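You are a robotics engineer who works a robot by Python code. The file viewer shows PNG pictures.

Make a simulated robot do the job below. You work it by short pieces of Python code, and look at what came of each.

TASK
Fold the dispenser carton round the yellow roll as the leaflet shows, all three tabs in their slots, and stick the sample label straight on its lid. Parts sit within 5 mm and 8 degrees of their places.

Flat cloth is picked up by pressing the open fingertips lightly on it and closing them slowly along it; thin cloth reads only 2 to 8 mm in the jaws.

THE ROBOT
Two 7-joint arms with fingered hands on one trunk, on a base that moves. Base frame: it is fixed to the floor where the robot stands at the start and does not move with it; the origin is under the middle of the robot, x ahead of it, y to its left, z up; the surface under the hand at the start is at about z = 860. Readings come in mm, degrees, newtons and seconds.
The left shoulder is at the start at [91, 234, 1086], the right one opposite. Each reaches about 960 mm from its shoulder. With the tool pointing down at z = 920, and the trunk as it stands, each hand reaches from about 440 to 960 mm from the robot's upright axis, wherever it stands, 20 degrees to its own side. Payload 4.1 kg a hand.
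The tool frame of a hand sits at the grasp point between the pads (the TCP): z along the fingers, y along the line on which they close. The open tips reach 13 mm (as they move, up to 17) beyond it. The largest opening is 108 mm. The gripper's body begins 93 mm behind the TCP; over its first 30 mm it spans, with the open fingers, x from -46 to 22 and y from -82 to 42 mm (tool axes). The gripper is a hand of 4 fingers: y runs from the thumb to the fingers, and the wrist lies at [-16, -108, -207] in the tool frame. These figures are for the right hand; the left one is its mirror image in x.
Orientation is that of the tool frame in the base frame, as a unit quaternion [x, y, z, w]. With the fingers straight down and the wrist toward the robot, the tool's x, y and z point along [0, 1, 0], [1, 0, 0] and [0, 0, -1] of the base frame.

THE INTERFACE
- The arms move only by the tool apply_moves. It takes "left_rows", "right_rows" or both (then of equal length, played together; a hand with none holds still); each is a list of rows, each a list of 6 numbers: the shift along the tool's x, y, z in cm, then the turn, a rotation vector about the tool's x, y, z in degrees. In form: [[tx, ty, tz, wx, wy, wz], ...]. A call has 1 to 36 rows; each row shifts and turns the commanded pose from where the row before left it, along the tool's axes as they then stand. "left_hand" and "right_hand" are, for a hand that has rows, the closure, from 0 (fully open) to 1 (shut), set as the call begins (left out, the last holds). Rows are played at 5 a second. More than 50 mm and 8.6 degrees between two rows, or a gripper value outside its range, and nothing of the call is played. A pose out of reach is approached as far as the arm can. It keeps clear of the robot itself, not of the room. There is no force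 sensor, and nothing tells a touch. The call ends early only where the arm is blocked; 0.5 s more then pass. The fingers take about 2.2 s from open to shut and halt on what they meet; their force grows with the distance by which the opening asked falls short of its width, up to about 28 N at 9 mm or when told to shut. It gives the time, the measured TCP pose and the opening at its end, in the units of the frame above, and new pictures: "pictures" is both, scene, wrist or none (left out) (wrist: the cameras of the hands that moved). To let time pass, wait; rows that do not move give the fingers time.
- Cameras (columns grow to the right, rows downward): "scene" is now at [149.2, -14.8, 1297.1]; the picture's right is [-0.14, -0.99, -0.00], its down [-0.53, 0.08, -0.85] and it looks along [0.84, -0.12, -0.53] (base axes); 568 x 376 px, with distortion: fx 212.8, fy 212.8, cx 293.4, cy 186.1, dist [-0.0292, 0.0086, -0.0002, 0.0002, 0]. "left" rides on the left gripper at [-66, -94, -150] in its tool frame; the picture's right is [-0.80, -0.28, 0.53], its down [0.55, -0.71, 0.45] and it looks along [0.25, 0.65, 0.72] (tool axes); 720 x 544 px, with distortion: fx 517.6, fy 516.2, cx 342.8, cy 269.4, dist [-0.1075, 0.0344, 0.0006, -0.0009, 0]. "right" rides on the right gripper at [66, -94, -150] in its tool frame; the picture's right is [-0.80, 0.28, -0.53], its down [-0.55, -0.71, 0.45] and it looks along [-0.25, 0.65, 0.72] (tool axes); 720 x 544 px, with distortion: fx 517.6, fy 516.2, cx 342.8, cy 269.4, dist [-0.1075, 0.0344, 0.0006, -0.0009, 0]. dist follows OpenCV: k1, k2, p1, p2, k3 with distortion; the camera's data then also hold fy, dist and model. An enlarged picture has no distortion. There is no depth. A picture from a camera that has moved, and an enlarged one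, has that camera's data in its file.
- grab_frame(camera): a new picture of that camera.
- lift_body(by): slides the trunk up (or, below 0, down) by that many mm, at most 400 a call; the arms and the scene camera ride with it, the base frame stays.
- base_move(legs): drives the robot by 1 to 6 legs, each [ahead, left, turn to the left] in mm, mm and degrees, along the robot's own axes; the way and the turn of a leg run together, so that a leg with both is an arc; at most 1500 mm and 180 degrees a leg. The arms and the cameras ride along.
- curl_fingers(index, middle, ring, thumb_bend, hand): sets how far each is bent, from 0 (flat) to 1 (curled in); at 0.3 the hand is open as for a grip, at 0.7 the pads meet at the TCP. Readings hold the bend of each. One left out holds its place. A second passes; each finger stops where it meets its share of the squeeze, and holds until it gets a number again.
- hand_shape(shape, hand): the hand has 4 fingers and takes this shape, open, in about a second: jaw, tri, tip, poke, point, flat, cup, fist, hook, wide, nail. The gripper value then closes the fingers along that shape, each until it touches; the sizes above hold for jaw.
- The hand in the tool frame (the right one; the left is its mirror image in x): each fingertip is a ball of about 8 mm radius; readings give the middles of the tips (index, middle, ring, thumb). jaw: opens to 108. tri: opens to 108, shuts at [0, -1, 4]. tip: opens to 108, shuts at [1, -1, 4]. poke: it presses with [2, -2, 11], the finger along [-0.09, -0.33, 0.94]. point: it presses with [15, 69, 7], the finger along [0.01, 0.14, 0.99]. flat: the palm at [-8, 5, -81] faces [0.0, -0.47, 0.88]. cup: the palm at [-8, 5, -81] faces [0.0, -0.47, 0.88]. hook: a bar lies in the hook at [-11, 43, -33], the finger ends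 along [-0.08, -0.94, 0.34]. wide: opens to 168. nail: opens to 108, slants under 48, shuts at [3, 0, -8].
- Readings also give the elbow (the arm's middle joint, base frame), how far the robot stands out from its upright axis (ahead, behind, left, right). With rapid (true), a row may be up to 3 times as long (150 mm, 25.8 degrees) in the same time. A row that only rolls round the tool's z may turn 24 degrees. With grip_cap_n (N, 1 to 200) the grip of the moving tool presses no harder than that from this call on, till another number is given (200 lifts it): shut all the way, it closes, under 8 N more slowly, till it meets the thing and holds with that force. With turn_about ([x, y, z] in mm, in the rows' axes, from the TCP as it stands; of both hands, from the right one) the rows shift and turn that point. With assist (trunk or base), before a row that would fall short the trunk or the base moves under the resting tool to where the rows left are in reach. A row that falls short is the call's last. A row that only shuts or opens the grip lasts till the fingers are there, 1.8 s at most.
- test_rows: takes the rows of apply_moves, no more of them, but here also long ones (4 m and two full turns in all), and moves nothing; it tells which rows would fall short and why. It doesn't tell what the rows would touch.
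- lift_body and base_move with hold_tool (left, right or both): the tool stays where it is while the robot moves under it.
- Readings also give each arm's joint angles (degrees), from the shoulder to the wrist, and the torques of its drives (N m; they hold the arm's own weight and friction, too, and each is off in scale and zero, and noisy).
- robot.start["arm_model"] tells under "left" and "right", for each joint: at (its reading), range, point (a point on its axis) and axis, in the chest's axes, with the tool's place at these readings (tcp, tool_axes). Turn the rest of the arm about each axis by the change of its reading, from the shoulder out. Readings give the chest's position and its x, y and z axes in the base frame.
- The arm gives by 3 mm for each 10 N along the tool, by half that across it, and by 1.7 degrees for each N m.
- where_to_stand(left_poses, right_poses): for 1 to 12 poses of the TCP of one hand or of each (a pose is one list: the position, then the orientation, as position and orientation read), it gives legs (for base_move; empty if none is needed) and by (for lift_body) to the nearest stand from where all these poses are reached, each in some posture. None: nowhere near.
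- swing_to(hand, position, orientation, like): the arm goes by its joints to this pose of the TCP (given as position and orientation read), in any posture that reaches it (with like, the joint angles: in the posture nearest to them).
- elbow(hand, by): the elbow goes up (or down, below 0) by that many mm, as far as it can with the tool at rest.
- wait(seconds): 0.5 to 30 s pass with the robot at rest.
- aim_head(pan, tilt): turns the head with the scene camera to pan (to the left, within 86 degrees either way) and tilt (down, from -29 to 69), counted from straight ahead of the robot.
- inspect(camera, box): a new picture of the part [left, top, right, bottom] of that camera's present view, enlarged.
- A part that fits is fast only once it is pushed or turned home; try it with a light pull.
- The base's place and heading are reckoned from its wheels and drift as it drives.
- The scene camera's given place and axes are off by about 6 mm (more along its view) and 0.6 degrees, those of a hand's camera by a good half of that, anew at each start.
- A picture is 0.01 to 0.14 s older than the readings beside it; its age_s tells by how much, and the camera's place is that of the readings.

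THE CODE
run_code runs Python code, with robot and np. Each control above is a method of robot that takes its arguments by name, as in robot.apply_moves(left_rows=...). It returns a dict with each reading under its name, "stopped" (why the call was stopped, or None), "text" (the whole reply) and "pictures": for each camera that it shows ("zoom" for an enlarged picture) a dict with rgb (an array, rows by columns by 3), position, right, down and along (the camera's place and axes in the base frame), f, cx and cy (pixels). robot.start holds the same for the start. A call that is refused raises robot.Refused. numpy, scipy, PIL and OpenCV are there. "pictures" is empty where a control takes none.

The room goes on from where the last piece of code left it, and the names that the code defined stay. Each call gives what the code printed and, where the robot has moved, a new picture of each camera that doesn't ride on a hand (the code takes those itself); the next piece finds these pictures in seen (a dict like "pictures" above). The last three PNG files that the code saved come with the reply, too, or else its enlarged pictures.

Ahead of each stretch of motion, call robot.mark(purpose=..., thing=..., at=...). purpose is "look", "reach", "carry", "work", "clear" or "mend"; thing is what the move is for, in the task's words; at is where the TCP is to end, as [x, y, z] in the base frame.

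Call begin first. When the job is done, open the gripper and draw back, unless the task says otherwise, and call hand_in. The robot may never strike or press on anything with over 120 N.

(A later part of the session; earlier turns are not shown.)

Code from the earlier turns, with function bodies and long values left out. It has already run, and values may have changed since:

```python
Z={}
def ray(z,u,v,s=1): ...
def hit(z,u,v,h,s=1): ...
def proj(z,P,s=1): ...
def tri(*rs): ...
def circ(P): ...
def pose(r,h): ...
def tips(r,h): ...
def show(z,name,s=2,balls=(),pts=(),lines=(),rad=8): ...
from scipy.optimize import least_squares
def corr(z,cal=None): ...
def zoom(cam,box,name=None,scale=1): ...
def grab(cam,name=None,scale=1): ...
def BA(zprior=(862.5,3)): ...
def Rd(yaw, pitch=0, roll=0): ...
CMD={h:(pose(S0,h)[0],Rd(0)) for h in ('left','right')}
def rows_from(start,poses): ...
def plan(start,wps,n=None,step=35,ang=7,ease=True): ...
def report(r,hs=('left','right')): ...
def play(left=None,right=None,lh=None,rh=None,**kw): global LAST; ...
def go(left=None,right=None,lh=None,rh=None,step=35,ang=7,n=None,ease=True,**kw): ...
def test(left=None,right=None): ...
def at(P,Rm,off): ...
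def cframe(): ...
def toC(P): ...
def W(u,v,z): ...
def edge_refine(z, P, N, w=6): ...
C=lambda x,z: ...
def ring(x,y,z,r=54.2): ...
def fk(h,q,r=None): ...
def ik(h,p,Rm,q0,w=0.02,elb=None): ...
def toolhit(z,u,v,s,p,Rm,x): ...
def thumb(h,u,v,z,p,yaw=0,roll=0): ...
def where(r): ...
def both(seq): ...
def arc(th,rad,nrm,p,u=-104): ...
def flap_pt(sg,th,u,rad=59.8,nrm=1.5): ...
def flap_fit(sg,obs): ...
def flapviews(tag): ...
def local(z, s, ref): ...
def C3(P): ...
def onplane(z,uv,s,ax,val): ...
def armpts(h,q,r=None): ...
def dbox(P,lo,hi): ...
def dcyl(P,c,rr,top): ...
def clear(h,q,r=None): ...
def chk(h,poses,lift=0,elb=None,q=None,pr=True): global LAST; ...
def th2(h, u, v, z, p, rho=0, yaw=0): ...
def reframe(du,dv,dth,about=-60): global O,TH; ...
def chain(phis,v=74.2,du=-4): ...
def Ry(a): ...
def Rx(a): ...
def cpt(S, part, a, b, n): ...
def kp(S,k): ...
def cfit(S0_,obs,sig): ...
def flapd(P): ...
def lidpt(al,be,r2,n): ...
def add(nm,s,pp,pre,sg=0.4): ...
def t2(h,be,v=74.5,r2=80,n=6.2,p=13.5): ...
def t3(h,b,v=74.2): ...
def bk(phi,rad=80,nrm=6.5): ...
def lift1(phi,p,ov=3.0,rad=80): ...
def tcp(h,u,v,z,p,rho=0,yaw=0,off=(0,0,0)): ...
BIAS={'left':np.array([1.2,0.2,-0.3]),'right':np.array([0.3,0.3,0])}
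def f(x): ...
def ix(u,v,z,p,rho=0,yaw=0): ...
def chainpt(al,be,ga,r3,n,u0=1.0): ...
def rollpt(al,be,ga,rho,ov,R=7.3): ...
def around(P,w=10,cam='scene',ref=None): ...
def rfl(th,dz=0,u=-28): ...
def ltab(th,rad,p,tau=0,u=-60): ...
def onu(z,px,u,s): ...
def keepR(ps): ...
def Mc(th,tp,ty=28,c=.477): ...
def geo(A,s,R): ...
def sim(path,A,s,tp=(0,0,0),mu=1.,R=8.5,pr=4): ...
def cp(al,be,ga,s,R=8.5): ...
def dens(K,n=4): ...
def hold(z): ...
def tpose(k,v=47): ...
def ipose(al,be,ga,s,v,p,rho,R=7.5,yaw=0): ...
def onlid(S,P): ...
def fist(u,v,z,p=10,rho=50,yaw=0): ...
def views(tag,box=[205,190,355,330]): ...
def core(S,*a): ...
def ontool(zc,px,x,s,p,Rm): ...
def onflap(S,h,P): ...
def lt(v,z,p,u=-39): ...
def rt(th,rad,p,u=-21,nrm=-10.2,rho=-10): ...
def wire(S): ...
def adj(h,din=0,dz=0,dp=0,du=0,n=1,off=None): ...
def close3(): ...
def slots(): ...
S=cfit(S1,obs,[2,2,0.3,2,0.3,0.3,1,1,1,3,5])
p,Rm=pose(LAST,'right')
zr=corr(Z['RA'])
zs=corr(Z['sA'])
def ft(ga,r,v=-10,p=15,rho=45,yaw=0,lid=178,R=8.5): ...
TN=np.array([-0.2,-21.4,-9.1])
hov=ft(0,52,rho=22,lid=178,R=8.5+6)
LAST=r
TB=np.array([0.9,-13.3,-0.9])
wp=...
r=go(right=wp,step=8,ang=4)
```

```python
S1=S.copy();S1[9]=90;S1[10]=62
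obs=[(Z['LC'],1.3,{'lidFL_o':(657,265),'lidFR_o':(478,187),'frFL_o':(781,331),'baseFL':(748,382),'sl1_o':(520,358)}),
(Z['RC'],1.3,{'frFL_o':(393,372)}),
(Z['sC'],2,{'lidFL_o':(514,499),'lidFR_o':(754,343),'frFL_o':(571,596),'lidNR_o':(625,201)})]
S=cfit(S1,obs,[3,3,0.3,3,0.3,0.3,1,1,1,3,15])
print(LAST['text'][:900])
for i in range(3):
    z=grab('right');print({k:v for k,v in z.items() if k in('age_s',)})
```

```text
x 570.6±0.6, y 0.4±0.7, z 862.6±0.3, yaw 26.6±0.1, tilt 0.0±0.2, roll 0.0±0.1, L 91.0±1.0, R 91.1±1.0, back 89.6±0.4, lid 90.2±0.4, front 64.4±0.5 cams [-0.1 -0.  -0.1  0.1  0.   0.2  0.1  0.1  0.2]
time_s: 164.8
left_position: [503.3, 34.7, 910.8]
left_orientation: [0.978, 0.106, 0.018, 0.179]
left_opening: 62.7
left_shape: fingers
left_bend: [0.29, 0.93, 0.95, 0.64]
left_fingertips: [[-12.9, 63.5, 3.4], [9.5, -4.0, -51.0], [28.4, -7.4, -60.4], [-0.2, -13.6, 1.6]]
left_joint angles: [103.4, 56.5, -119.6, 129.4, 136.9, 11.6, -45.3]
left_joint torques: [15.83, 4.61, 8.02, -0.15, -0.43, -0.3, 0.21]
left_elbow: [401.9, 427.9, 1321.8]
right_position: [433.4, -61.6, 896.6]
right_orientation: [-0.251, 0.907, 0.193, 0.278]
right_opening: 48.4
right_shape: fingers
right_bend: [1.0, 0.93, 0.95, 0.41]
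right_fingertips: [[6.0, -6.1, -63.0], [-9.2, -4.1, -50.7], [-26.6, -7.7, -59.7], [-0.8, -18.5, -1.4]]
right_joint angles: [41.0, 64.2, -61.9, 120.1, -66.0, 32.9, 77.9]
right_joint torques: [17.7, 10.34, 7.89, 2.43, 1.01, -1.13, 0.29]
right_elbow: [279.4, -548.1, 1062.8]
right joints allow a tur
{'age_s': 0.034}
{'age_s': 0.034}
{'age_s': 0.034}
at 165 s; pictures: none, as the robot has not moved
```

```python
O=np.array(S[:2]);TH=S[3]
where(LAST)
pL,RL=CMD['left'];IX=np.array([-13.0,63.5,3.4]);TL=np.array([-0.2,-13.6,1.6])
def lix(u,v,z,Rm=None): return at(W(u,v,z)-BIAS['left'],RL if Rm is None else Rm,IX)
for q_ in [(-70,7,936),(-20,8,937),(10,4,936),(19,-8,924),(19,-13,913),(8,-13,913)]:
    p_,R_=lix(*q_);print(q_,'thumb',toC(p_+R_@TL),(p_+R_@TL)[2],'cam',toC(p_+R_@[-66,-94,-150]),(p_+R_@[-66,-94,-150])[2])
chk('left',[lix(*q_) for q_ in [(-70,7,936),(-20,8,937),(10,4,936),(19,-8,924),(19,-13,913),(8,-13,913)]])
```

```text
left thumb [-42.   72.6] 904.5 idx [-72.2   5.2] 930.1 [-0.2, -13.6, 1.6] [-12.9, 63.5, 3.4] [15.83, 4.61, 8.02, -0.15, -0.43, -0.3, 0.21]
right thumb [-147.9  -12.2] 894.3 idx [-191.1  -15.9] 940.3 [-0.8, -18.5, -1.4] [6.0, -6.1, -63.0] [17.7, 10.34, 7.89, 2.43, 1.01, -1.13, 0.29]
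(-70, 7, 936) thumb [-40.9  75. ] 911.2394613460033 cam [-73.5 215.2] 1025.5297974466773
(-20, 8, 937) thumb [ 9.1 76. ] 912.2394613460033 cam [-23.5 216.2] 1026.5297974466773
(10, 4, 936) thumb [39.1 72. ] 911.2394613460033 cam [  6.5 212.2] 1025.5297974466773
(19, -8, 924) thumb [48.1 60. ] 899.2394613460033 cam [ 15.5 200.2] 1013.5297974466773
(19, -13, 913) thumb [48.1 55. ] 888.2394613460033 cam [ 15.5 195.2] 1002.5297974466773
(8, -13, 913) thumb [37.1 55. ] 888.2394613460033 cam [  4.5 195.2] 1002.5297974466773
left [503.  37. 917.] [ 104.   57. -119.  129.  137.   10.  -45.] 0.0 elb 1325 [(80, 'hand', 'purple'), (97, 'housing', 'purple')]
left [547.  61. 918.] [  94.   62. -108.  122.  134.   -3.  -45.] 0.0 elb 1283 [(81, 'hand', 'purple'), (88, 'cam', 'purple')]
left [576.  70. 917.] [  89.   62. -100.  116.  134.  -10.  -48.] 0.0 elb 1257 [(80, 'hand', 'purple'), (87, 'cam', 'purple')]
left [590.  64. 905.] [ 86.  60. -98. 112. 134. -11. -49.] 0.0 elb 1242 [(68, 'hand', 'purple'), (75, 'cam', 'purple')]
left [592.  59. 894.] [ 85.  59. -98. 111. 133. -11. -49.] 0.0 elb 1234 [(57, 'hand', 'purple'), (64, 'cam', 'purple')]
left [582.  54. 894.] [  87.   59. -101.  113.  134.   -8.  -48.] 0.0 elb 1244 [(57, 'hand', 'purple'), (64, 'cam', 'purple')]
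at 165 s; pictures: none, as the robot has not moved
```

```python
wp=[lix(*q_) for q_ in [(-62,8,935.5),(-20,9,936),(12,4,935),(18,-8,923),(15,-13,913)]]
test(left=plan(CMD['left'],wp,step=14))
robot.mark(purpose='reach',thing='back of the dispenser carton, to steady it',at=wp[-1][0].tolist())
r=go(left=wp,step=14)
where(r);views('D',[200,200,350,350])
```

```text
every row is in reach
left fingertips at the last pose, as now bent (base frame): [[591.0, -3.0, 912.0], [595.0, 81.0, 940.0], [610.0, 92.0, 947.0], [587.0, 71.0, 887.0]]
t 167.1 stopped None
left [589.8  58.4 902.7] err [1.6 0.9 8.2] rot [-2.  -0.2 -0.2] open 63.1 q [82, 60, -94, 113, 128, -10, -45] elbow [387.0, 476.0, 1225.0]
left thumb [45.8 54.9] 896.1 idx [ 17.9 -12.9] 924.4 [-0.2, -13.6, 1.6] [-11.0, 64.2, 2.9] [11.8, 2.93, 5.04, 2.4, -0.66, -2.06, -0.11]
right thumb [-146.1  -14.7] 892.6 idx [-190.7  -16.5] 940.0 [-1.1, -20.8, 0.1] [6.0, -6.1, -63.0] [18.03, 10.33, 7.91, 2.77, 1.1, -0.64, 0.41]
at 167 s; pictures: scene, a.png, b.png, c.png
```

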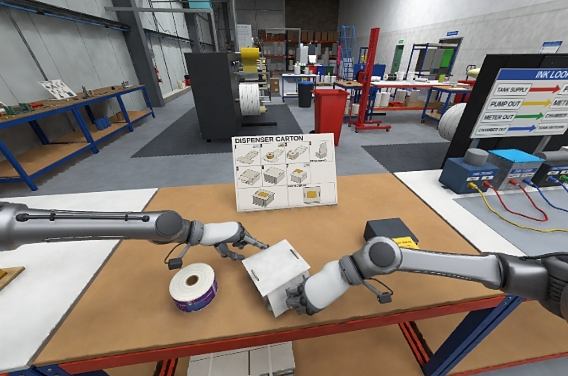

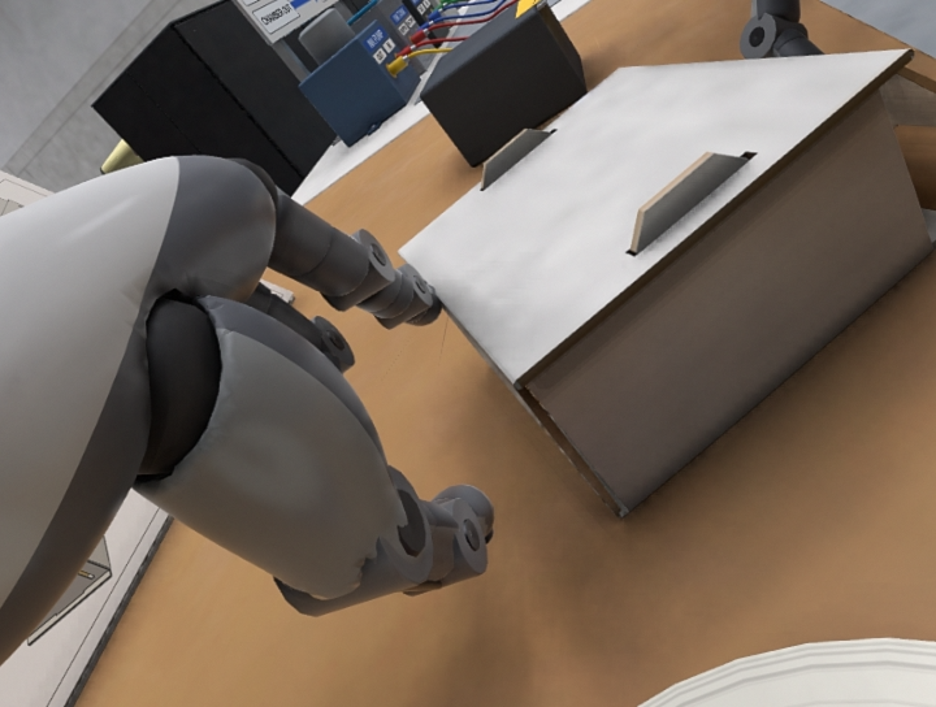

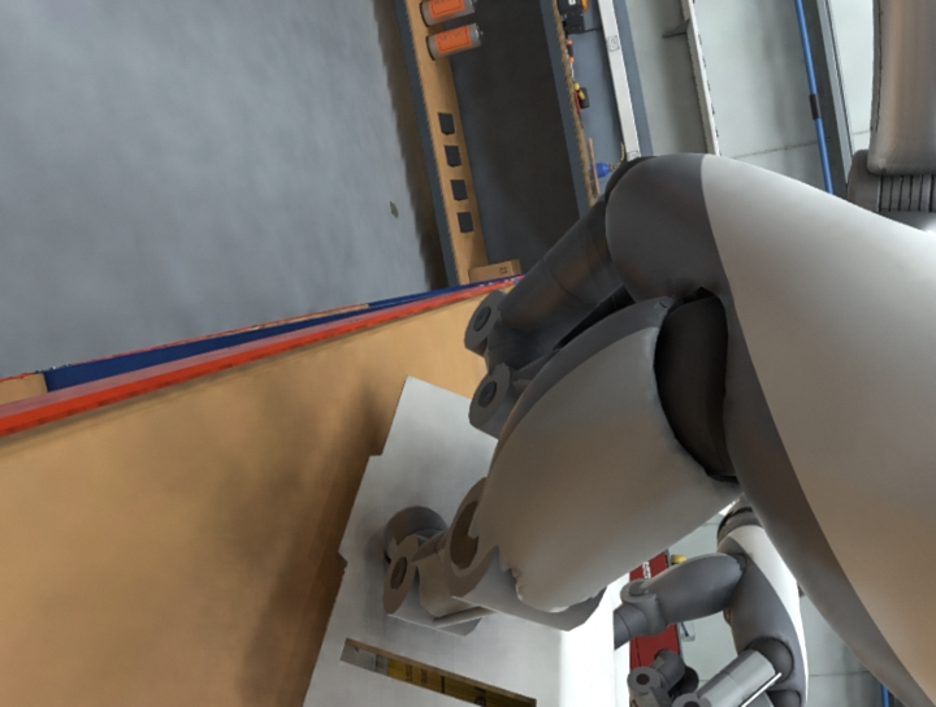

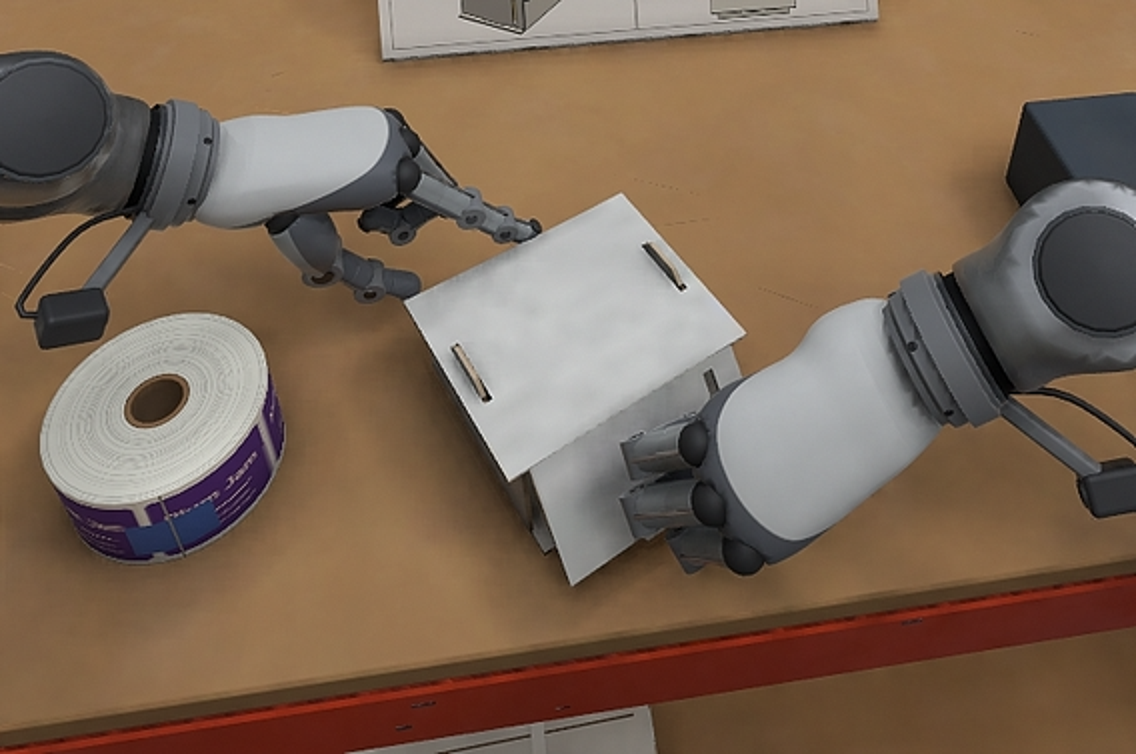

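```python
S1=S.copy();S1[10]=56;S1[0]+=8;S1[1]+=4
obs=[(Z['LD'],1.3,{'lidFL_o':(908,49),'lidFR_o':(618,68),'lidNR_o':(399,250),'lidNL_o':(515,384),'sl1_o':(757,153)}),
(Z['RD'],1.3,{'frFL_o':(408,376)}),
(Z['sD'],2,{'lidFL_o':(509,481),'lidFR_o':(746,333),'frFL_o':(572,586),'lidNR_o':(621,193),'lidNL_o':(404,302),'baseFL':(546,552)})]
S=cfit(S1,obs,[8,8,0.3,4,0.5,0.5,1,1,1,3,15])
O=np.array(S[:2]);TH=S[3];where(LAST)
Z['k']=corr(zoom('left',[270,160,400,270]));show(Z['k'],'a.png',1.5,balls=[tips(LAST,'left')[0]],lines=wire(S),rad=7.5)
```

```text
x 582.2±0.7, y 2.5±0.8, z 862.6±0.3, yaw 26.2±0.1, tilt -0.3±0.4, roll -0.1±0.1, L 91.0±1.0, R 91.1±1.0, back 89.8±0.4, lid 90.4±0.6, front 53.4±0.7 cams [ 0.1 -1.3 -1.2 -0.1  0.4  1.7  0.   0.6 -0.3]
left thumb [34.1 58.5] 896.1 idx [ 6.7 -9.4] 924.4 [-0.2, -13.6, 1.6] [-11.0, 64.2, 2.9] [11.8, 2.93, 5.04, 2.4, -0.66, -2.06, -0.11]
right thumb [-157.3  -12.6] 892.6 idx [-201.9  -14.7] 940.0 [-1.1, -20.8, 0.1] [6.0, -6.1, -63.0] [18.03, 10.33, 7.91, 2.77, 1.1, -0.64, 0.41]
at 167 s; pictures: a.png
```

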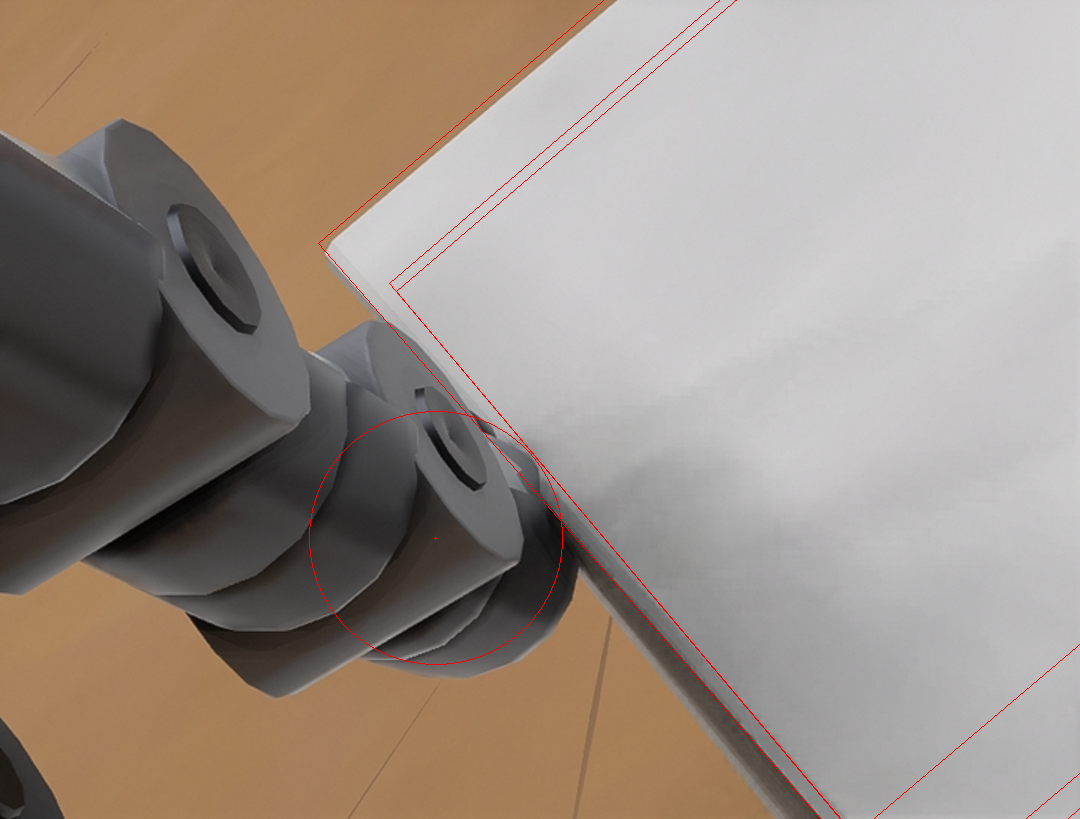

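```python
TB=np.array(LAST['right_fingertips'][3])
print(toC(CMD['right'][0]+CMD['right'][1]@TB),(CMD['right'][0]+CMD['right'][1]@TB)[2])
def ft(ga,r,v=-13.5,p=15,rho=45,yaw=0,lid=178,R=8.5):
    B=cp(89.8,lid-89.8,ga,123+r,R);return tcp('right',B[0],v,B[1],p,rho,yaw,off=TB)
wp=[ft(61,42.5,rho=38,lid=180),ft(70,39,rho=39,lid=179.5),ft(79.5,36,rho=40,lid=177.5)]
for w in wp: P=w[0]+w[1]@TB;print(toC(P),P[2])
robot.mark(purpose='work',thing='front flap of the dispenser carton',at=wp[-1][0].tolist())
r=go(right=wp,step=4,ang=4)
where(r);views('E',[200,200,350,350])
```

```text
[-156.5  -14.5] 893.437172594496
[-152.3  -13.6] 891.1309441300904
[-145.9  -13.6] 891.5397884509546
[-140.6  -13.6] 896.0695159079286
t 168.8 stopped None
right [445.5 -55.4 899.3] err [-3.7  0.3 -0.3] rot [0.1 0.1 0.2] open 48.8 q [40, 62, -61, 118, -66, 32, 75] elbow [284.0, -542.0, 1056.0]
left thumb [33.9 58.2] 895.9 idx [ 6.5 -9.7] 924.5 [-0.2, -13.6, 1.6] [-11.0, 64.2, 2.9] [12.3, 1.92, 5.02, 1.84, -0.38, -1.82, -0.05]
right thumb [-145.6  -10.4] 896.4 idx [-190.9  -13.8] 940.9 [-0.2, -19.1, -1.1] [6.0, -6.1, -63.0] [17.63, 10.95, 8.31, 2.56, 1.17, -0.98, 0.29]
at 169 s; pictures: scene, a.png, b.png, c.png
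```

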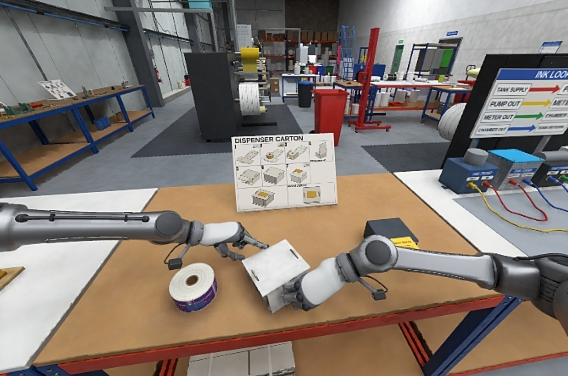

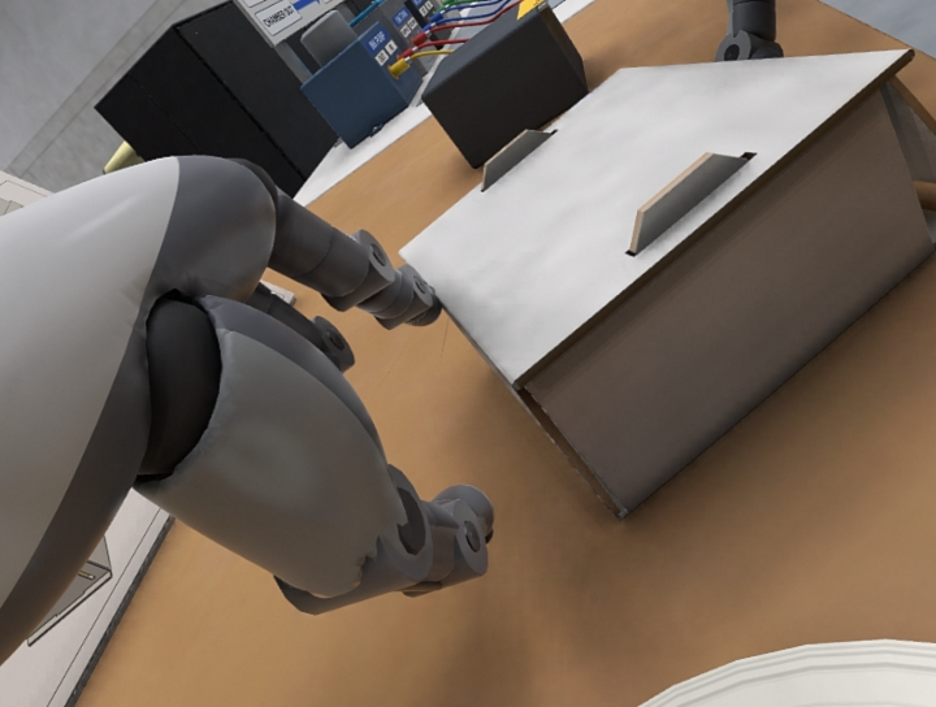

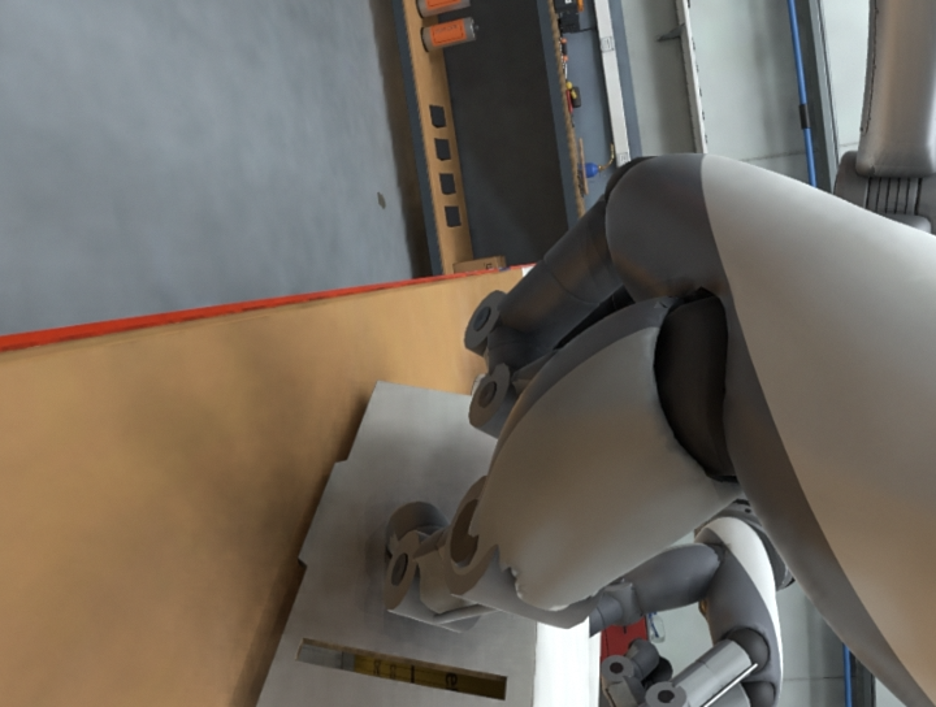

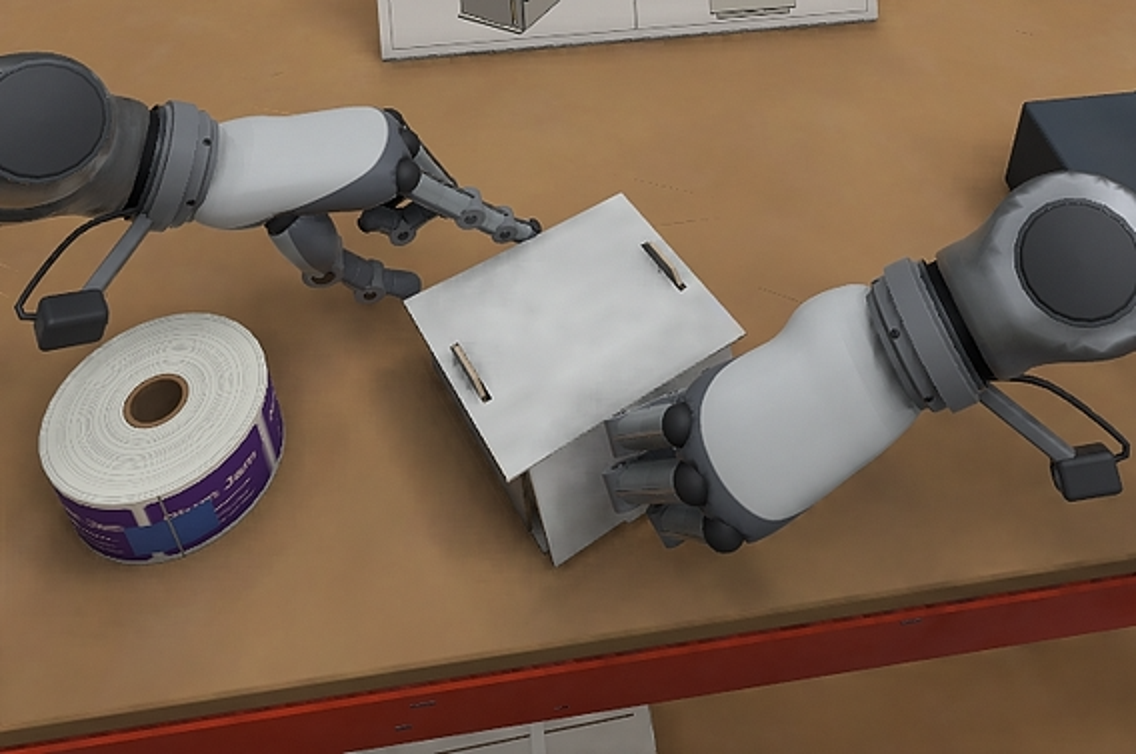

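```python
pR,RR=CMD['right']
def rel(du,dz,dv=0): return (pR+W(du,dv,dz)-W(0,0,0),RR)
print(cp(89.8,90.2,77,123+34,8.5))
wp=[rel(3.5,-3.5),rel(6.5,-5),rel(6.5,-1),rel(6.5,3)]
robot.mark(purpose='work',thing='front flap of the dispenser carton',at=wp[-1][0].tolist())
r=go(right=wp,step=2.5,ang=4)
where(r);views('F',[200,200,350,350])
```

```text
[-139.9  892.7]
t 170.6 stopped None
right [451.8 -52.8 901.8] err [-3.2  0.  -0.8] rot [-0.1  0.1  0.2] open 48.7 q [41, 62, -61, 118, -66, 33, 75] elbow [287.0, -539.0, 1058.0]
left thumb [34.5 57.6] 895.7 idx [  7.3 -10.3] 924.3 [-0.2, -13.6, 1.6] [-11.0, 64.2, 2.9] [12.08, 3.25, 4.69, 1.45, -0.43, -2.25, -0.06]
right thumb [-138.6   -9.2] 898.8 idx [-184.   -14.4] 943.4 [-0.3, -17.6, -0.5] [6.0, -6.1, -63.0] [19.51, 10.75, 9.0, 2.62, 1.18, -1.24, 0.25]
at 171 s; pictures: scene, a.png, b.png, c.png
```

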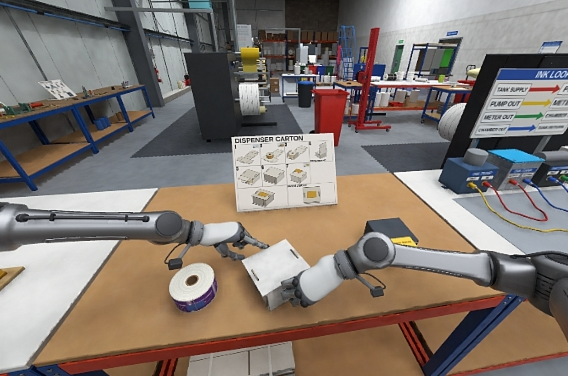

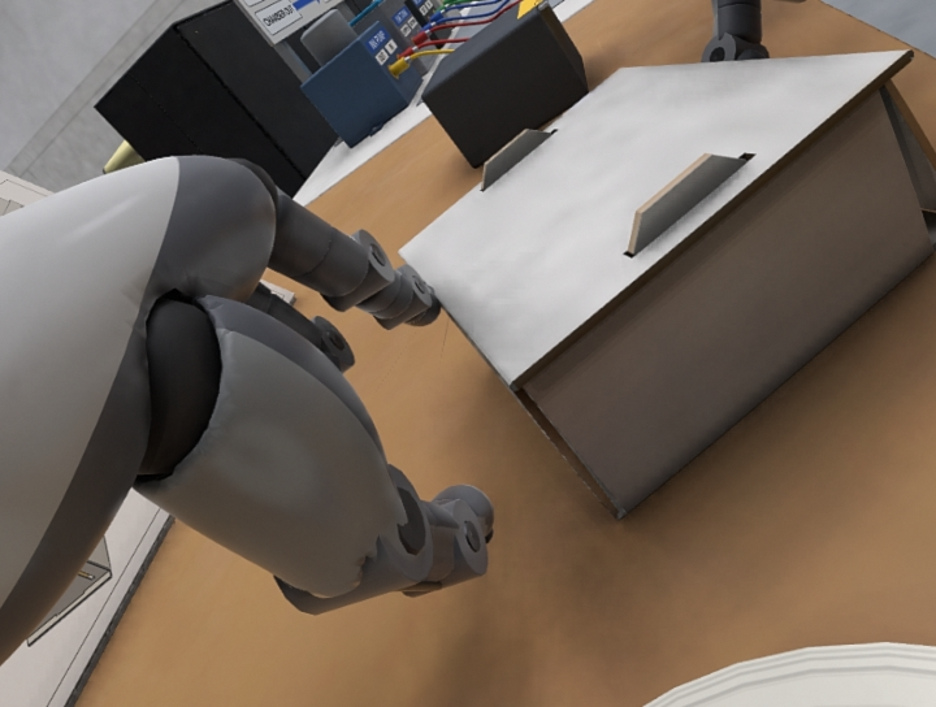

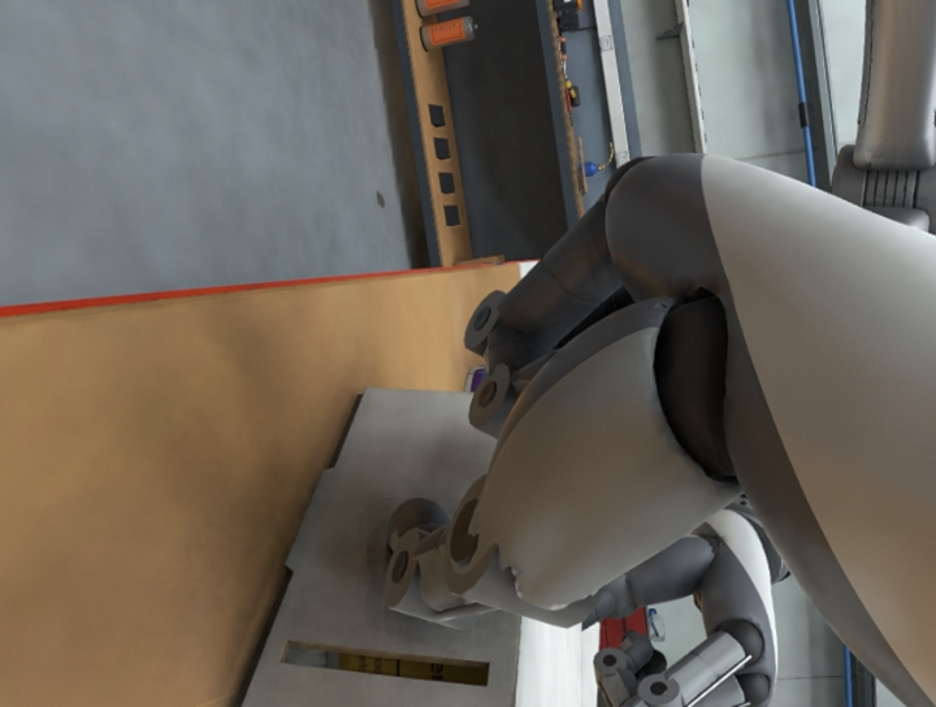

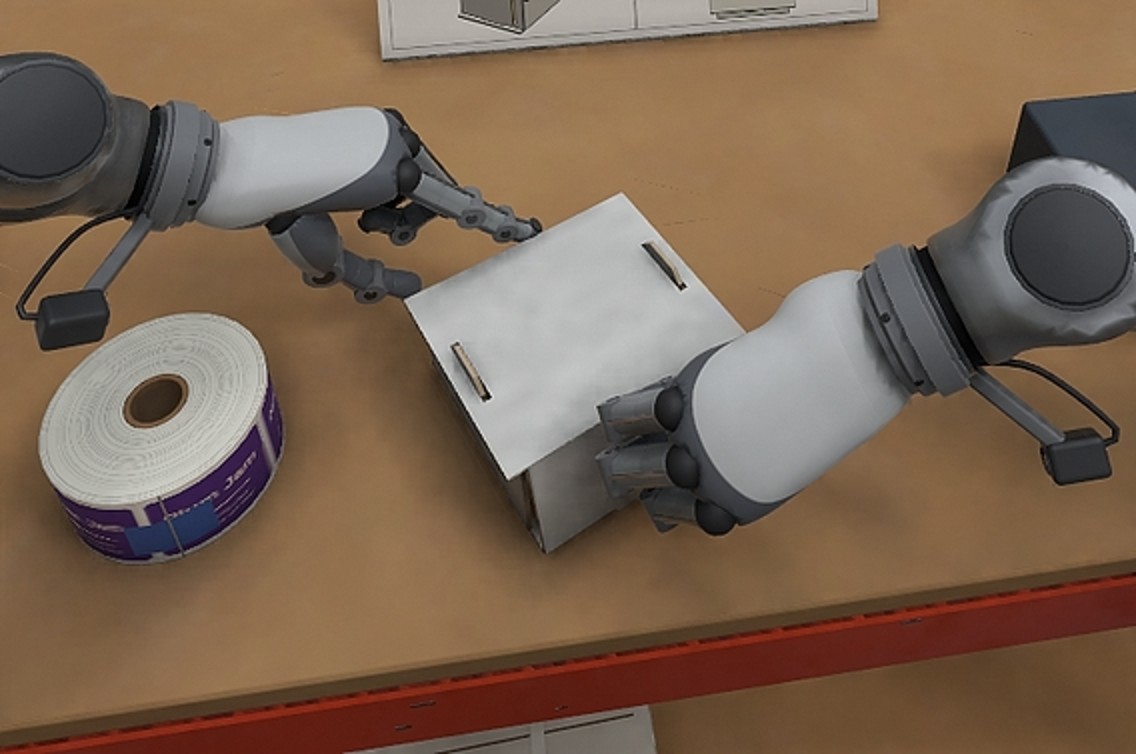

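```python
for i in range(2):
    r=robot.wait(seconds=0.5);LAST=r
    print(r['time_s'],r['right_fingertips'][3],r['right_bend'],r['right_position'],r['left_fingertips'][0])
S1=S.copy();S1[10]=75
obs=[(Z['LF'],1.3,{'lidFL_o':(908,50),'lidFR_o':(619,68),'lidNR_o':(399,250),'lidNL_o':(511,386),'sl1_o':(755,155)}),
(Z['RF'],1.3,{'frFL_o':(366,388)}),
(Z['sF'],2,{'lidFL_o':(508,479),'frFL_o':(546,553),'lidNR_o':(621,193),'lidNL_o':(405,300)})]
S=cfit(S1,obs,[3,3,0.3,4,0.5,0.5,1,1,1,3,15])
Z['k']=corr(zoom('right',[170,280,420,544]));show(Z['k'],'a.png',1.5,balls=[tips(LAST,'right')[3]],lines=wire(S),rad=8.5)
```

```text
171.1 [-0.3, -17.6, -0.5] [1.0, 0.93, 0.95, 0.41] [451.8, -52.8, 902.0] [-11.0, 64.2, 2.9]
171.6 [-0.3, -17.6, -0.5] [1.0, 0.93, 0.95, 0.41] [451.9, -52.9, 901.9] [-11.0, 64.2, 2.9]
x 582.2±1.1, y 2.3±0.7, z 862.5±0.3, yaw 25.8±0.1, tilt -0.3±0.5, roll -0.1±0.1, L 91.0±1.0, R 91.1±1.0, back 89.8±0.9, lid 90.3±1.0, front 80.3±0.5 cams [ 0.2 -0.3 -0.1 -0.7  0.1 -0.1  0.5  0.2 -0.2]
at 172 s; pictures: scene, a.png
```

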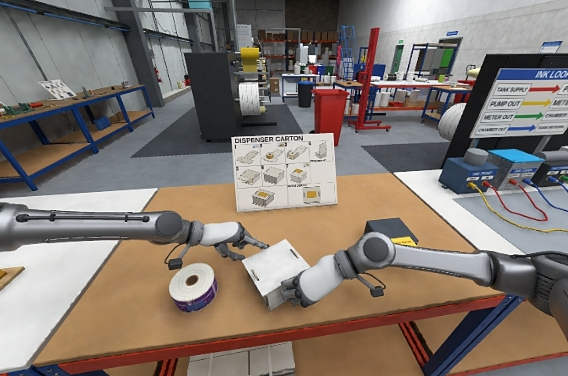

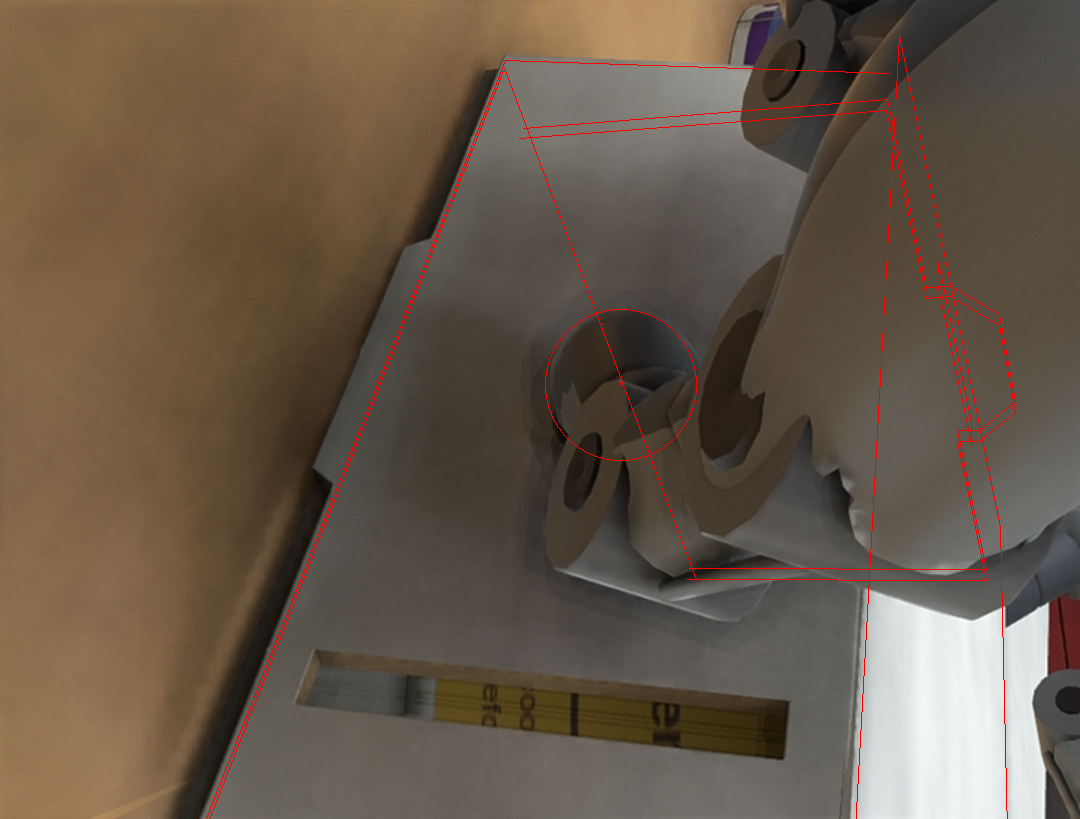

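```python
O=np.array(S[:2]);TH=S[3]
TN=np.array([-1,-30,-9.]);IN=np.array([6,30,-8.])
def two(I,T,rho,pin='I',x0=(0,0)):
    # index ball at I (u,v,z); thumb toward T
    d=W(*T)-W(*I);d/=np.linalg.norm(d);e=(TN-IN)/np.linalg.norm(TN-IN)
    s=least_squares(lambda x:tcp('right',0,0,0,x[0],rho,x[1])[1]@e-d,x0).x
    P=tcp('right',*(I if pin=='I' else T),s[0],rho,s[1],off=IN if pin=='I' else TN)
    return P,s
def desc(P):
    o=[]
    for nm,x in (('T',TN),('I',IN),('ring',[-28,8,0]),('ring.5',[-28,35,5]),('PIP',[-28,23,-40])):
        Q=P[0]+P[1]@np.array(x,float)+BIAS['right'];o.append(f'{nm} {np.round(toC(Q),1)} {Q[2]:.1f}')
    d=P[1]@[0,.857,.515];print(' | '.join(o),'link desc',np.degrees(np.arcsin(-d[2])).round(1))
for rho in (50,60):
    L=[]
    for I,T in [((-140,10,890),(-140,-50,892)),((-139,-20,897),(-139,-80,903)),((-136,-20,901),(-117,-76,910)),((-136,-14,903),(-116,-70.5,913.5))]:
        P,s=two(I,T,rho);print(rho,s);desc(P);L.append(P)
    chk('right',L)
```

```text
50 [-0.3 -5.2]
T [-140.   -50.4] 892.0 | I [-140.   10.] 890.0 | ring [-113.5  -15. ] 909.3 | ring.5 [-108.    11.8] 907.9 | PIP [-143.2    0.1] 936.1 link desc 15.9
50 [-2.7 -2.3]
T [-139.   -80.1] 903.0 | I [-139.  -20.] 897.0 | ring [-112.4  -43.7] 917.9 | ring.5 [-106.9  -17. ] 914.7 | PIP [-142.   -26.8] 943.6 link desc 19.4
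50 [ 9.4 12.1]
T [-116.8  -76.6] 910.1 | I [-136.  -20.] 901.0 | ring [-103.1  -32.8] 922.4 | ring.5 [-106.4   -6. ] 917.6 | PIP [-136.3  -24.7] 948.0 link desc 22.7
50 [ 9.1 13.6]
T [-116.1  -70.1] 913.4 | I [-136.  -14.] 903.0 | ring [-103.   -25.9] 924.7 | ring.5 [-106.6    0.8] 919.3 | PIP [-136.3  -17.7] 950.1 link desc 24.0
right [472. -74. 887.] [  31.   61.  -49.  123. -104.   29.  104.] 0.0 elb 1026 [(49, 'cam', 'table'), (73, 'hand', 'table')]
right [ 486. -101.  896.] [  33.   64.  -48.  123. -100.   30.  100.] 0.0 elb 1049 [(59, 'cam', 'table'), (78, 'hand', 'table')]
right [495. -91. 902.] [ 33.  58. -44. 113. -77.  47.  67.] 0.0 elb 1023 [(53, 'forearm', 'label'), (58, 'forearm', 'disp')]
right [493. -86. 904.] [ 35.  58. -45. 114. -79.  47.  69.] 0.0 elb 1026 [(62, 'forearm', 'label'), (66, 'forearm', 'disp')]
60 [-0. -5.]
T [-140.   -50.4] 892.0 | I [-140.   10.] 890.0 | ring [-117.1  -14.9] 913.7 | ring.5 [-111.6   12. ] 913.2 | PIP [-151.1    0.1] 934.8 link desc 11.1
60 [-1.9 -1.7]
T [-139.   -80.1] 903.0 | I [-139.  -20.] 897.0 | ring [-116.1  -43.3] 922.2 | ring.5 [-110.5  -16.5] 920.0 | PIP [-150.   -26.9] 942.4 link desc 14.5
60 [12.6 10.4]
T [-116.8  -76.6] 910.1 | I [-136.  -20.] 901.0 | ring [-106.6  -33.3] 926.7 | ring.5 [-109.9   -6.3] 923.0 | PIP [-143.8  -27.4] 947.0 link desc 17.8
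60 [12.5 11.9]
T [-116.1  -70.1] 913.4 | I [-136.  -14.] 903.0 | ring [-106.5  -26.3] 929.1 | ring.5 [-110.1    0.5] 924.6 | PIP [-143.7  -20.5] 949.1 link desc 19.1
right [472. -74. 889.] [  24.   60.  -47.  123. -103.   20.   91.] 0.0 elb 1002 [(27, 'cam', 'table'), (57, 'hand', 'table')]
right [ 486. -100.  898.] [ 25.  64. -46. 123. -98.  21.  86.] 0.0 elb 1027 [(33, 'cam', 'table'), (64, 'hand', 'table')]
right [496. -91. 903.] [ 25.  57. -40. 113. -73.  43.  52.] 0.0 elb 991 [(34, 'forearm', 'label'), (43, 'cam', 'table')]
right [493. -85. 906.] [ 27.  57. -41. 114. -75.  43.  54.] 0.0 elb 996 [(41, 'forearm', 'label'), (49, 'cam', 'table')]
at 172 s; pictures: none, as the robot has not moved
```

```python
A=tcp('right',-139.5,-22,890,6,49,-3,off=TN);desc(A)
test(right=plan(CMD['right'],[A],n=8))
robot.mark(purpose='reach',thing='front flap and right rim of the lid',at=A[0].tolist())
r=go(right=[A],n=8,rh=0.6)
where(r);print(r['right_fingertips']);views('G',[200,200,350,350])
```

```text
T [-139.5  -22. ] 890.0 | I [-146.    38.1] 890.5 | ring [-116.7   15.3] 908.6 | ring.5 [-114.2   42.6] 908.3 | PIP [-147.6   26. ] 936.2 link desc 14.0
every row is in reach
right fingertips at the last pose, as now bent (base frame): [[416.0, -82.0, 922.0], [432.0, -71.0, 926.0], [439.0, -74.0, 945.0], [464.0, -64.0, 885.0]]
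t 173.7 stopped None
right [455.5 -49.  888.2] err [-1.3 -0.2  1.6] rot [ 0.2 -0.2  0. ] open 40.3 q [45, 64, -68, 123, -94, 16, 98] elbow [293.0, -544.0, 1078.0]
left thumb [33.3 59.1] 893.5 idx [ 6.9 -9.5] 923.5 [-0.2, -13.6, 1.6] [-10.4, 65.1, 1.8] [12.53, 3.31, 5.31, 1.43, -0.52, -2.34, -0.1]
right thumb [-141.5  -17.9] 892.0 idx [-143.8   37.3] 896.2 [-0.9, -26.1, -9.1] [0.3, 29.3, -7.9] [17.21, 10.26, 6.88, 2.84, 0.99, -0.92, 0.45]
[[0.3, 29.3, -7.9], [-9.2, -4.1, -50.7], [-26.6, -7.7, -59.7], [-0.9, -26.1, -9.1]]
at 174 s; pictures: scene, a.png, b.png, c.png
```

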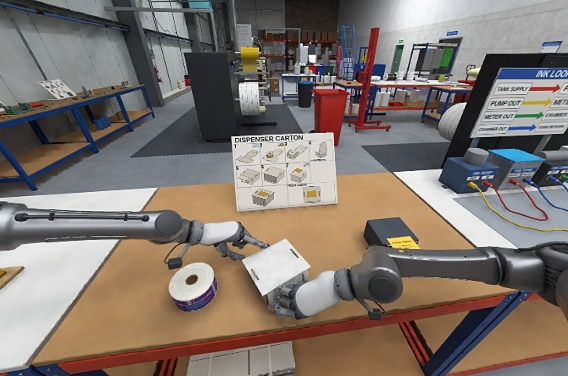

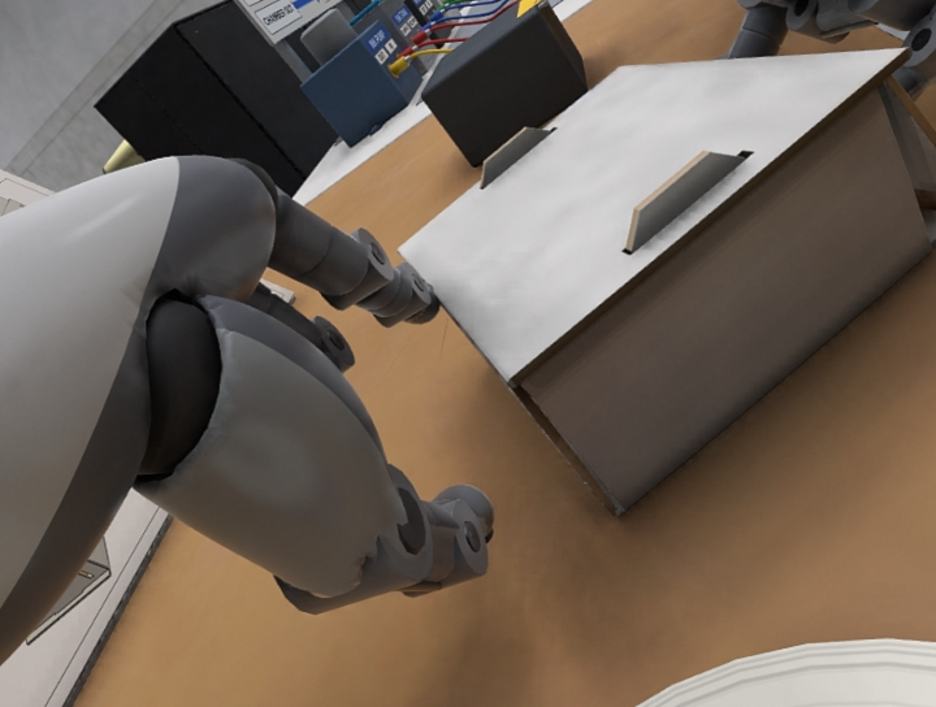

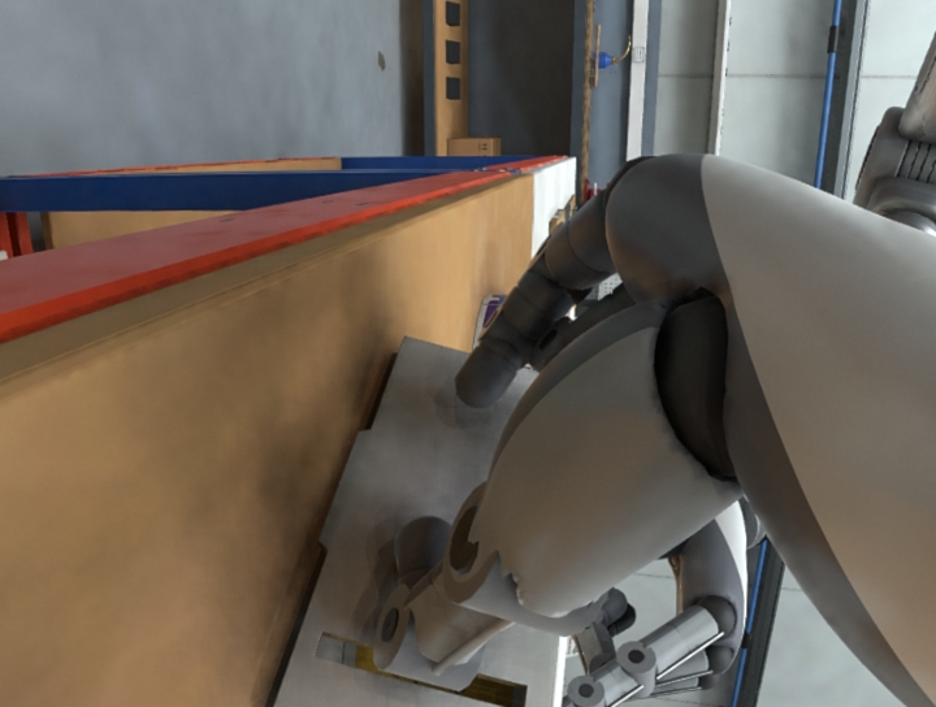

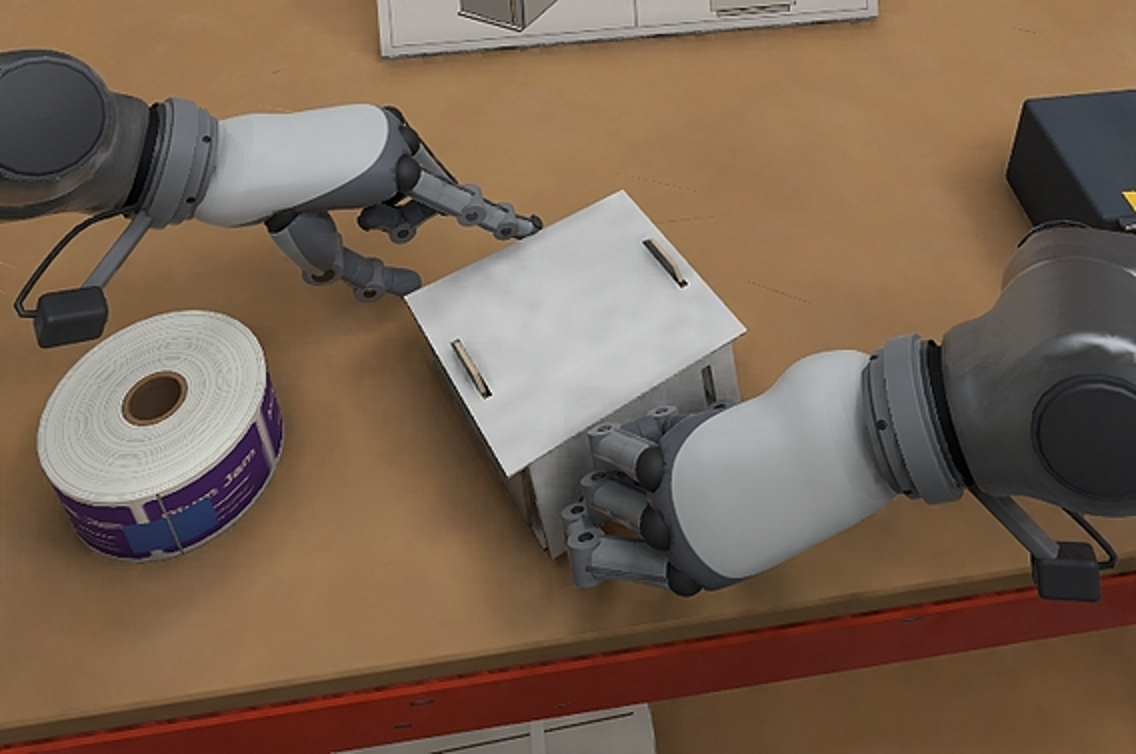

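```python
TN=np.array([-0.9,-29,-9.1]);IN=np.array([0.3,29.3,-7.9])
L=[]
for I,T,rho in [((-139.8,14,892.5),(-140.5,-44,892),51),((-139,-10,895),(-142,-68,898),52),((-137.5,-24,898),(-138,-82,903),53),((-135.5,-25,900.5),(-118,-79,908),55),((-135,-19.5,901.5),(-115,-73,910),55)]:
    P,s=two(I,T,rho);desc(P);L.append(P)
chk('right',L);test(right=plan(CMD['right'],L,step=8,ang=4))
robot.mark(purpose='reach',thing='right rim of the lid',at=L[-1][0].tolist())
r=go(right=L,step=8,ang=4)
where(r);print(r['right_fingertips']);views('H',[200,200,350,350])
```

```text
T [-140.5  -44.3] 892.0 | I [-139.8   14. ] 892.5 | ring [-116.1   -8.1] 908.7 | ring.5 [-111.9   18.9] 906.6 | PIP [-147.     6.2] 934.4 link desc 17.0
T [-142.   -68.2] 898.0 | I [-139.  -10.] 895.0 | ring [-116.4  -32. ] 912.9 | ring.5 [-111.2   -5.3] 909.2 | PIP [-147.1  -15. ] 937.2 link desc 19.7
T [-138.   -82.1] 903.0 | I [-137.5  -24. ] 898.0 | ring [-114.3  -44.3] 917.1 | ring.5 [-110.2  -17.6] 912.5 | PIP [-146.2  -27.9] 940.2 link desc 21.0
T [-117.7  -80. ] 908.1 | I [-135.5  -25. ] 900.5 | ring [-107.1  -36.1] 920.2 | ring.5 [-111.6   -9.6] 914.4 | PIP [-142.7  -29.4] 942.9 link desc 23.5
T [-114.8  -73.5] 910.1 | I [-135.   -19.5] 901.5 | ring [-106.1  -29. ] 921.2 | ring.5 [-111.7   -2.9] 915.0 | PIP [-141.8  -23.4] 944.0 link desc 24.7
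right [468. -70. 887.] [  43.   66.  -64.  124. -103.   19.  106.] 0.0 elb 1082 [(46, 'cam', 'table'), (71, 'hand', 'table')]
right [479. -92. 891.] [  43.   68.  -61.  125. -108.   22.  110.] 0.0 elb 1091 [(52, 'cam', 'table'), (69, 'hand', 'table')]
right [ 487. -103.  895.] [ 43.  70. -63. 123. -97.  20.  96.] 0.0 elb 1101 [(53, 'cam', 'table'), (69, 'hand', 'table')]
right [496. -96. 899.] [ 37.  63. -52. 113. -70.  40.  55.] 0.0 elb 1051 [(45, 'forearm', 'label'), (51, 'forearm', 'disp')]
right [495. -90. 900.] [ 38.  62. -53. 113. -70.  42.  55.] 0.0 elb 1052 [(50, 'forearm', 'label'), (53, 'forearm', 'disp')]
every row is in reach
right fingertips at the last pose, as now bent (base frame): [[469.0, -74.0, 901.0], [470.0, -114.0, 939.0], [474.0, -112.0, 959.0], [508.0, -111.0, 909.0]]
t 177.6 stopped None
right [492.1 -91.1 900.1] err [-2.7 -1.  -0.3] rot [ 0.1 -0.2 -0. ] open 42.9 q [45, 67, -65, 115, -64, 34, 51] elbow [287.0, -552.0, 1097.0]
left thumb [32.6 59. ] 893.8 idx [ 6.2 -9.6] 923.7 [-0.2, -13.6, 1.6] [-10.4, 65.1, 1.8] [12.31, 3.55, 5.84, 1.55, -0.48, -1.88, -0.05]
right thumb [-117.1  -74.1] 910.5 idx [-138.9  -21.1] 900.3 [-1.7, -30.1, -8.9] [1.9, 28.0, -8.3] [19.05, 9.91, 8.21, 2.02, 1.13, -0.91, 0.43]
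[[1.9, 28.0, -8.3], [-9.2, -4.1, -50.7], [-26.6, -7.7, -59.7], [-1.7, -30.1, -8.9]]
at 178 s; pictures: scene, a.png, b.png, c.png
```

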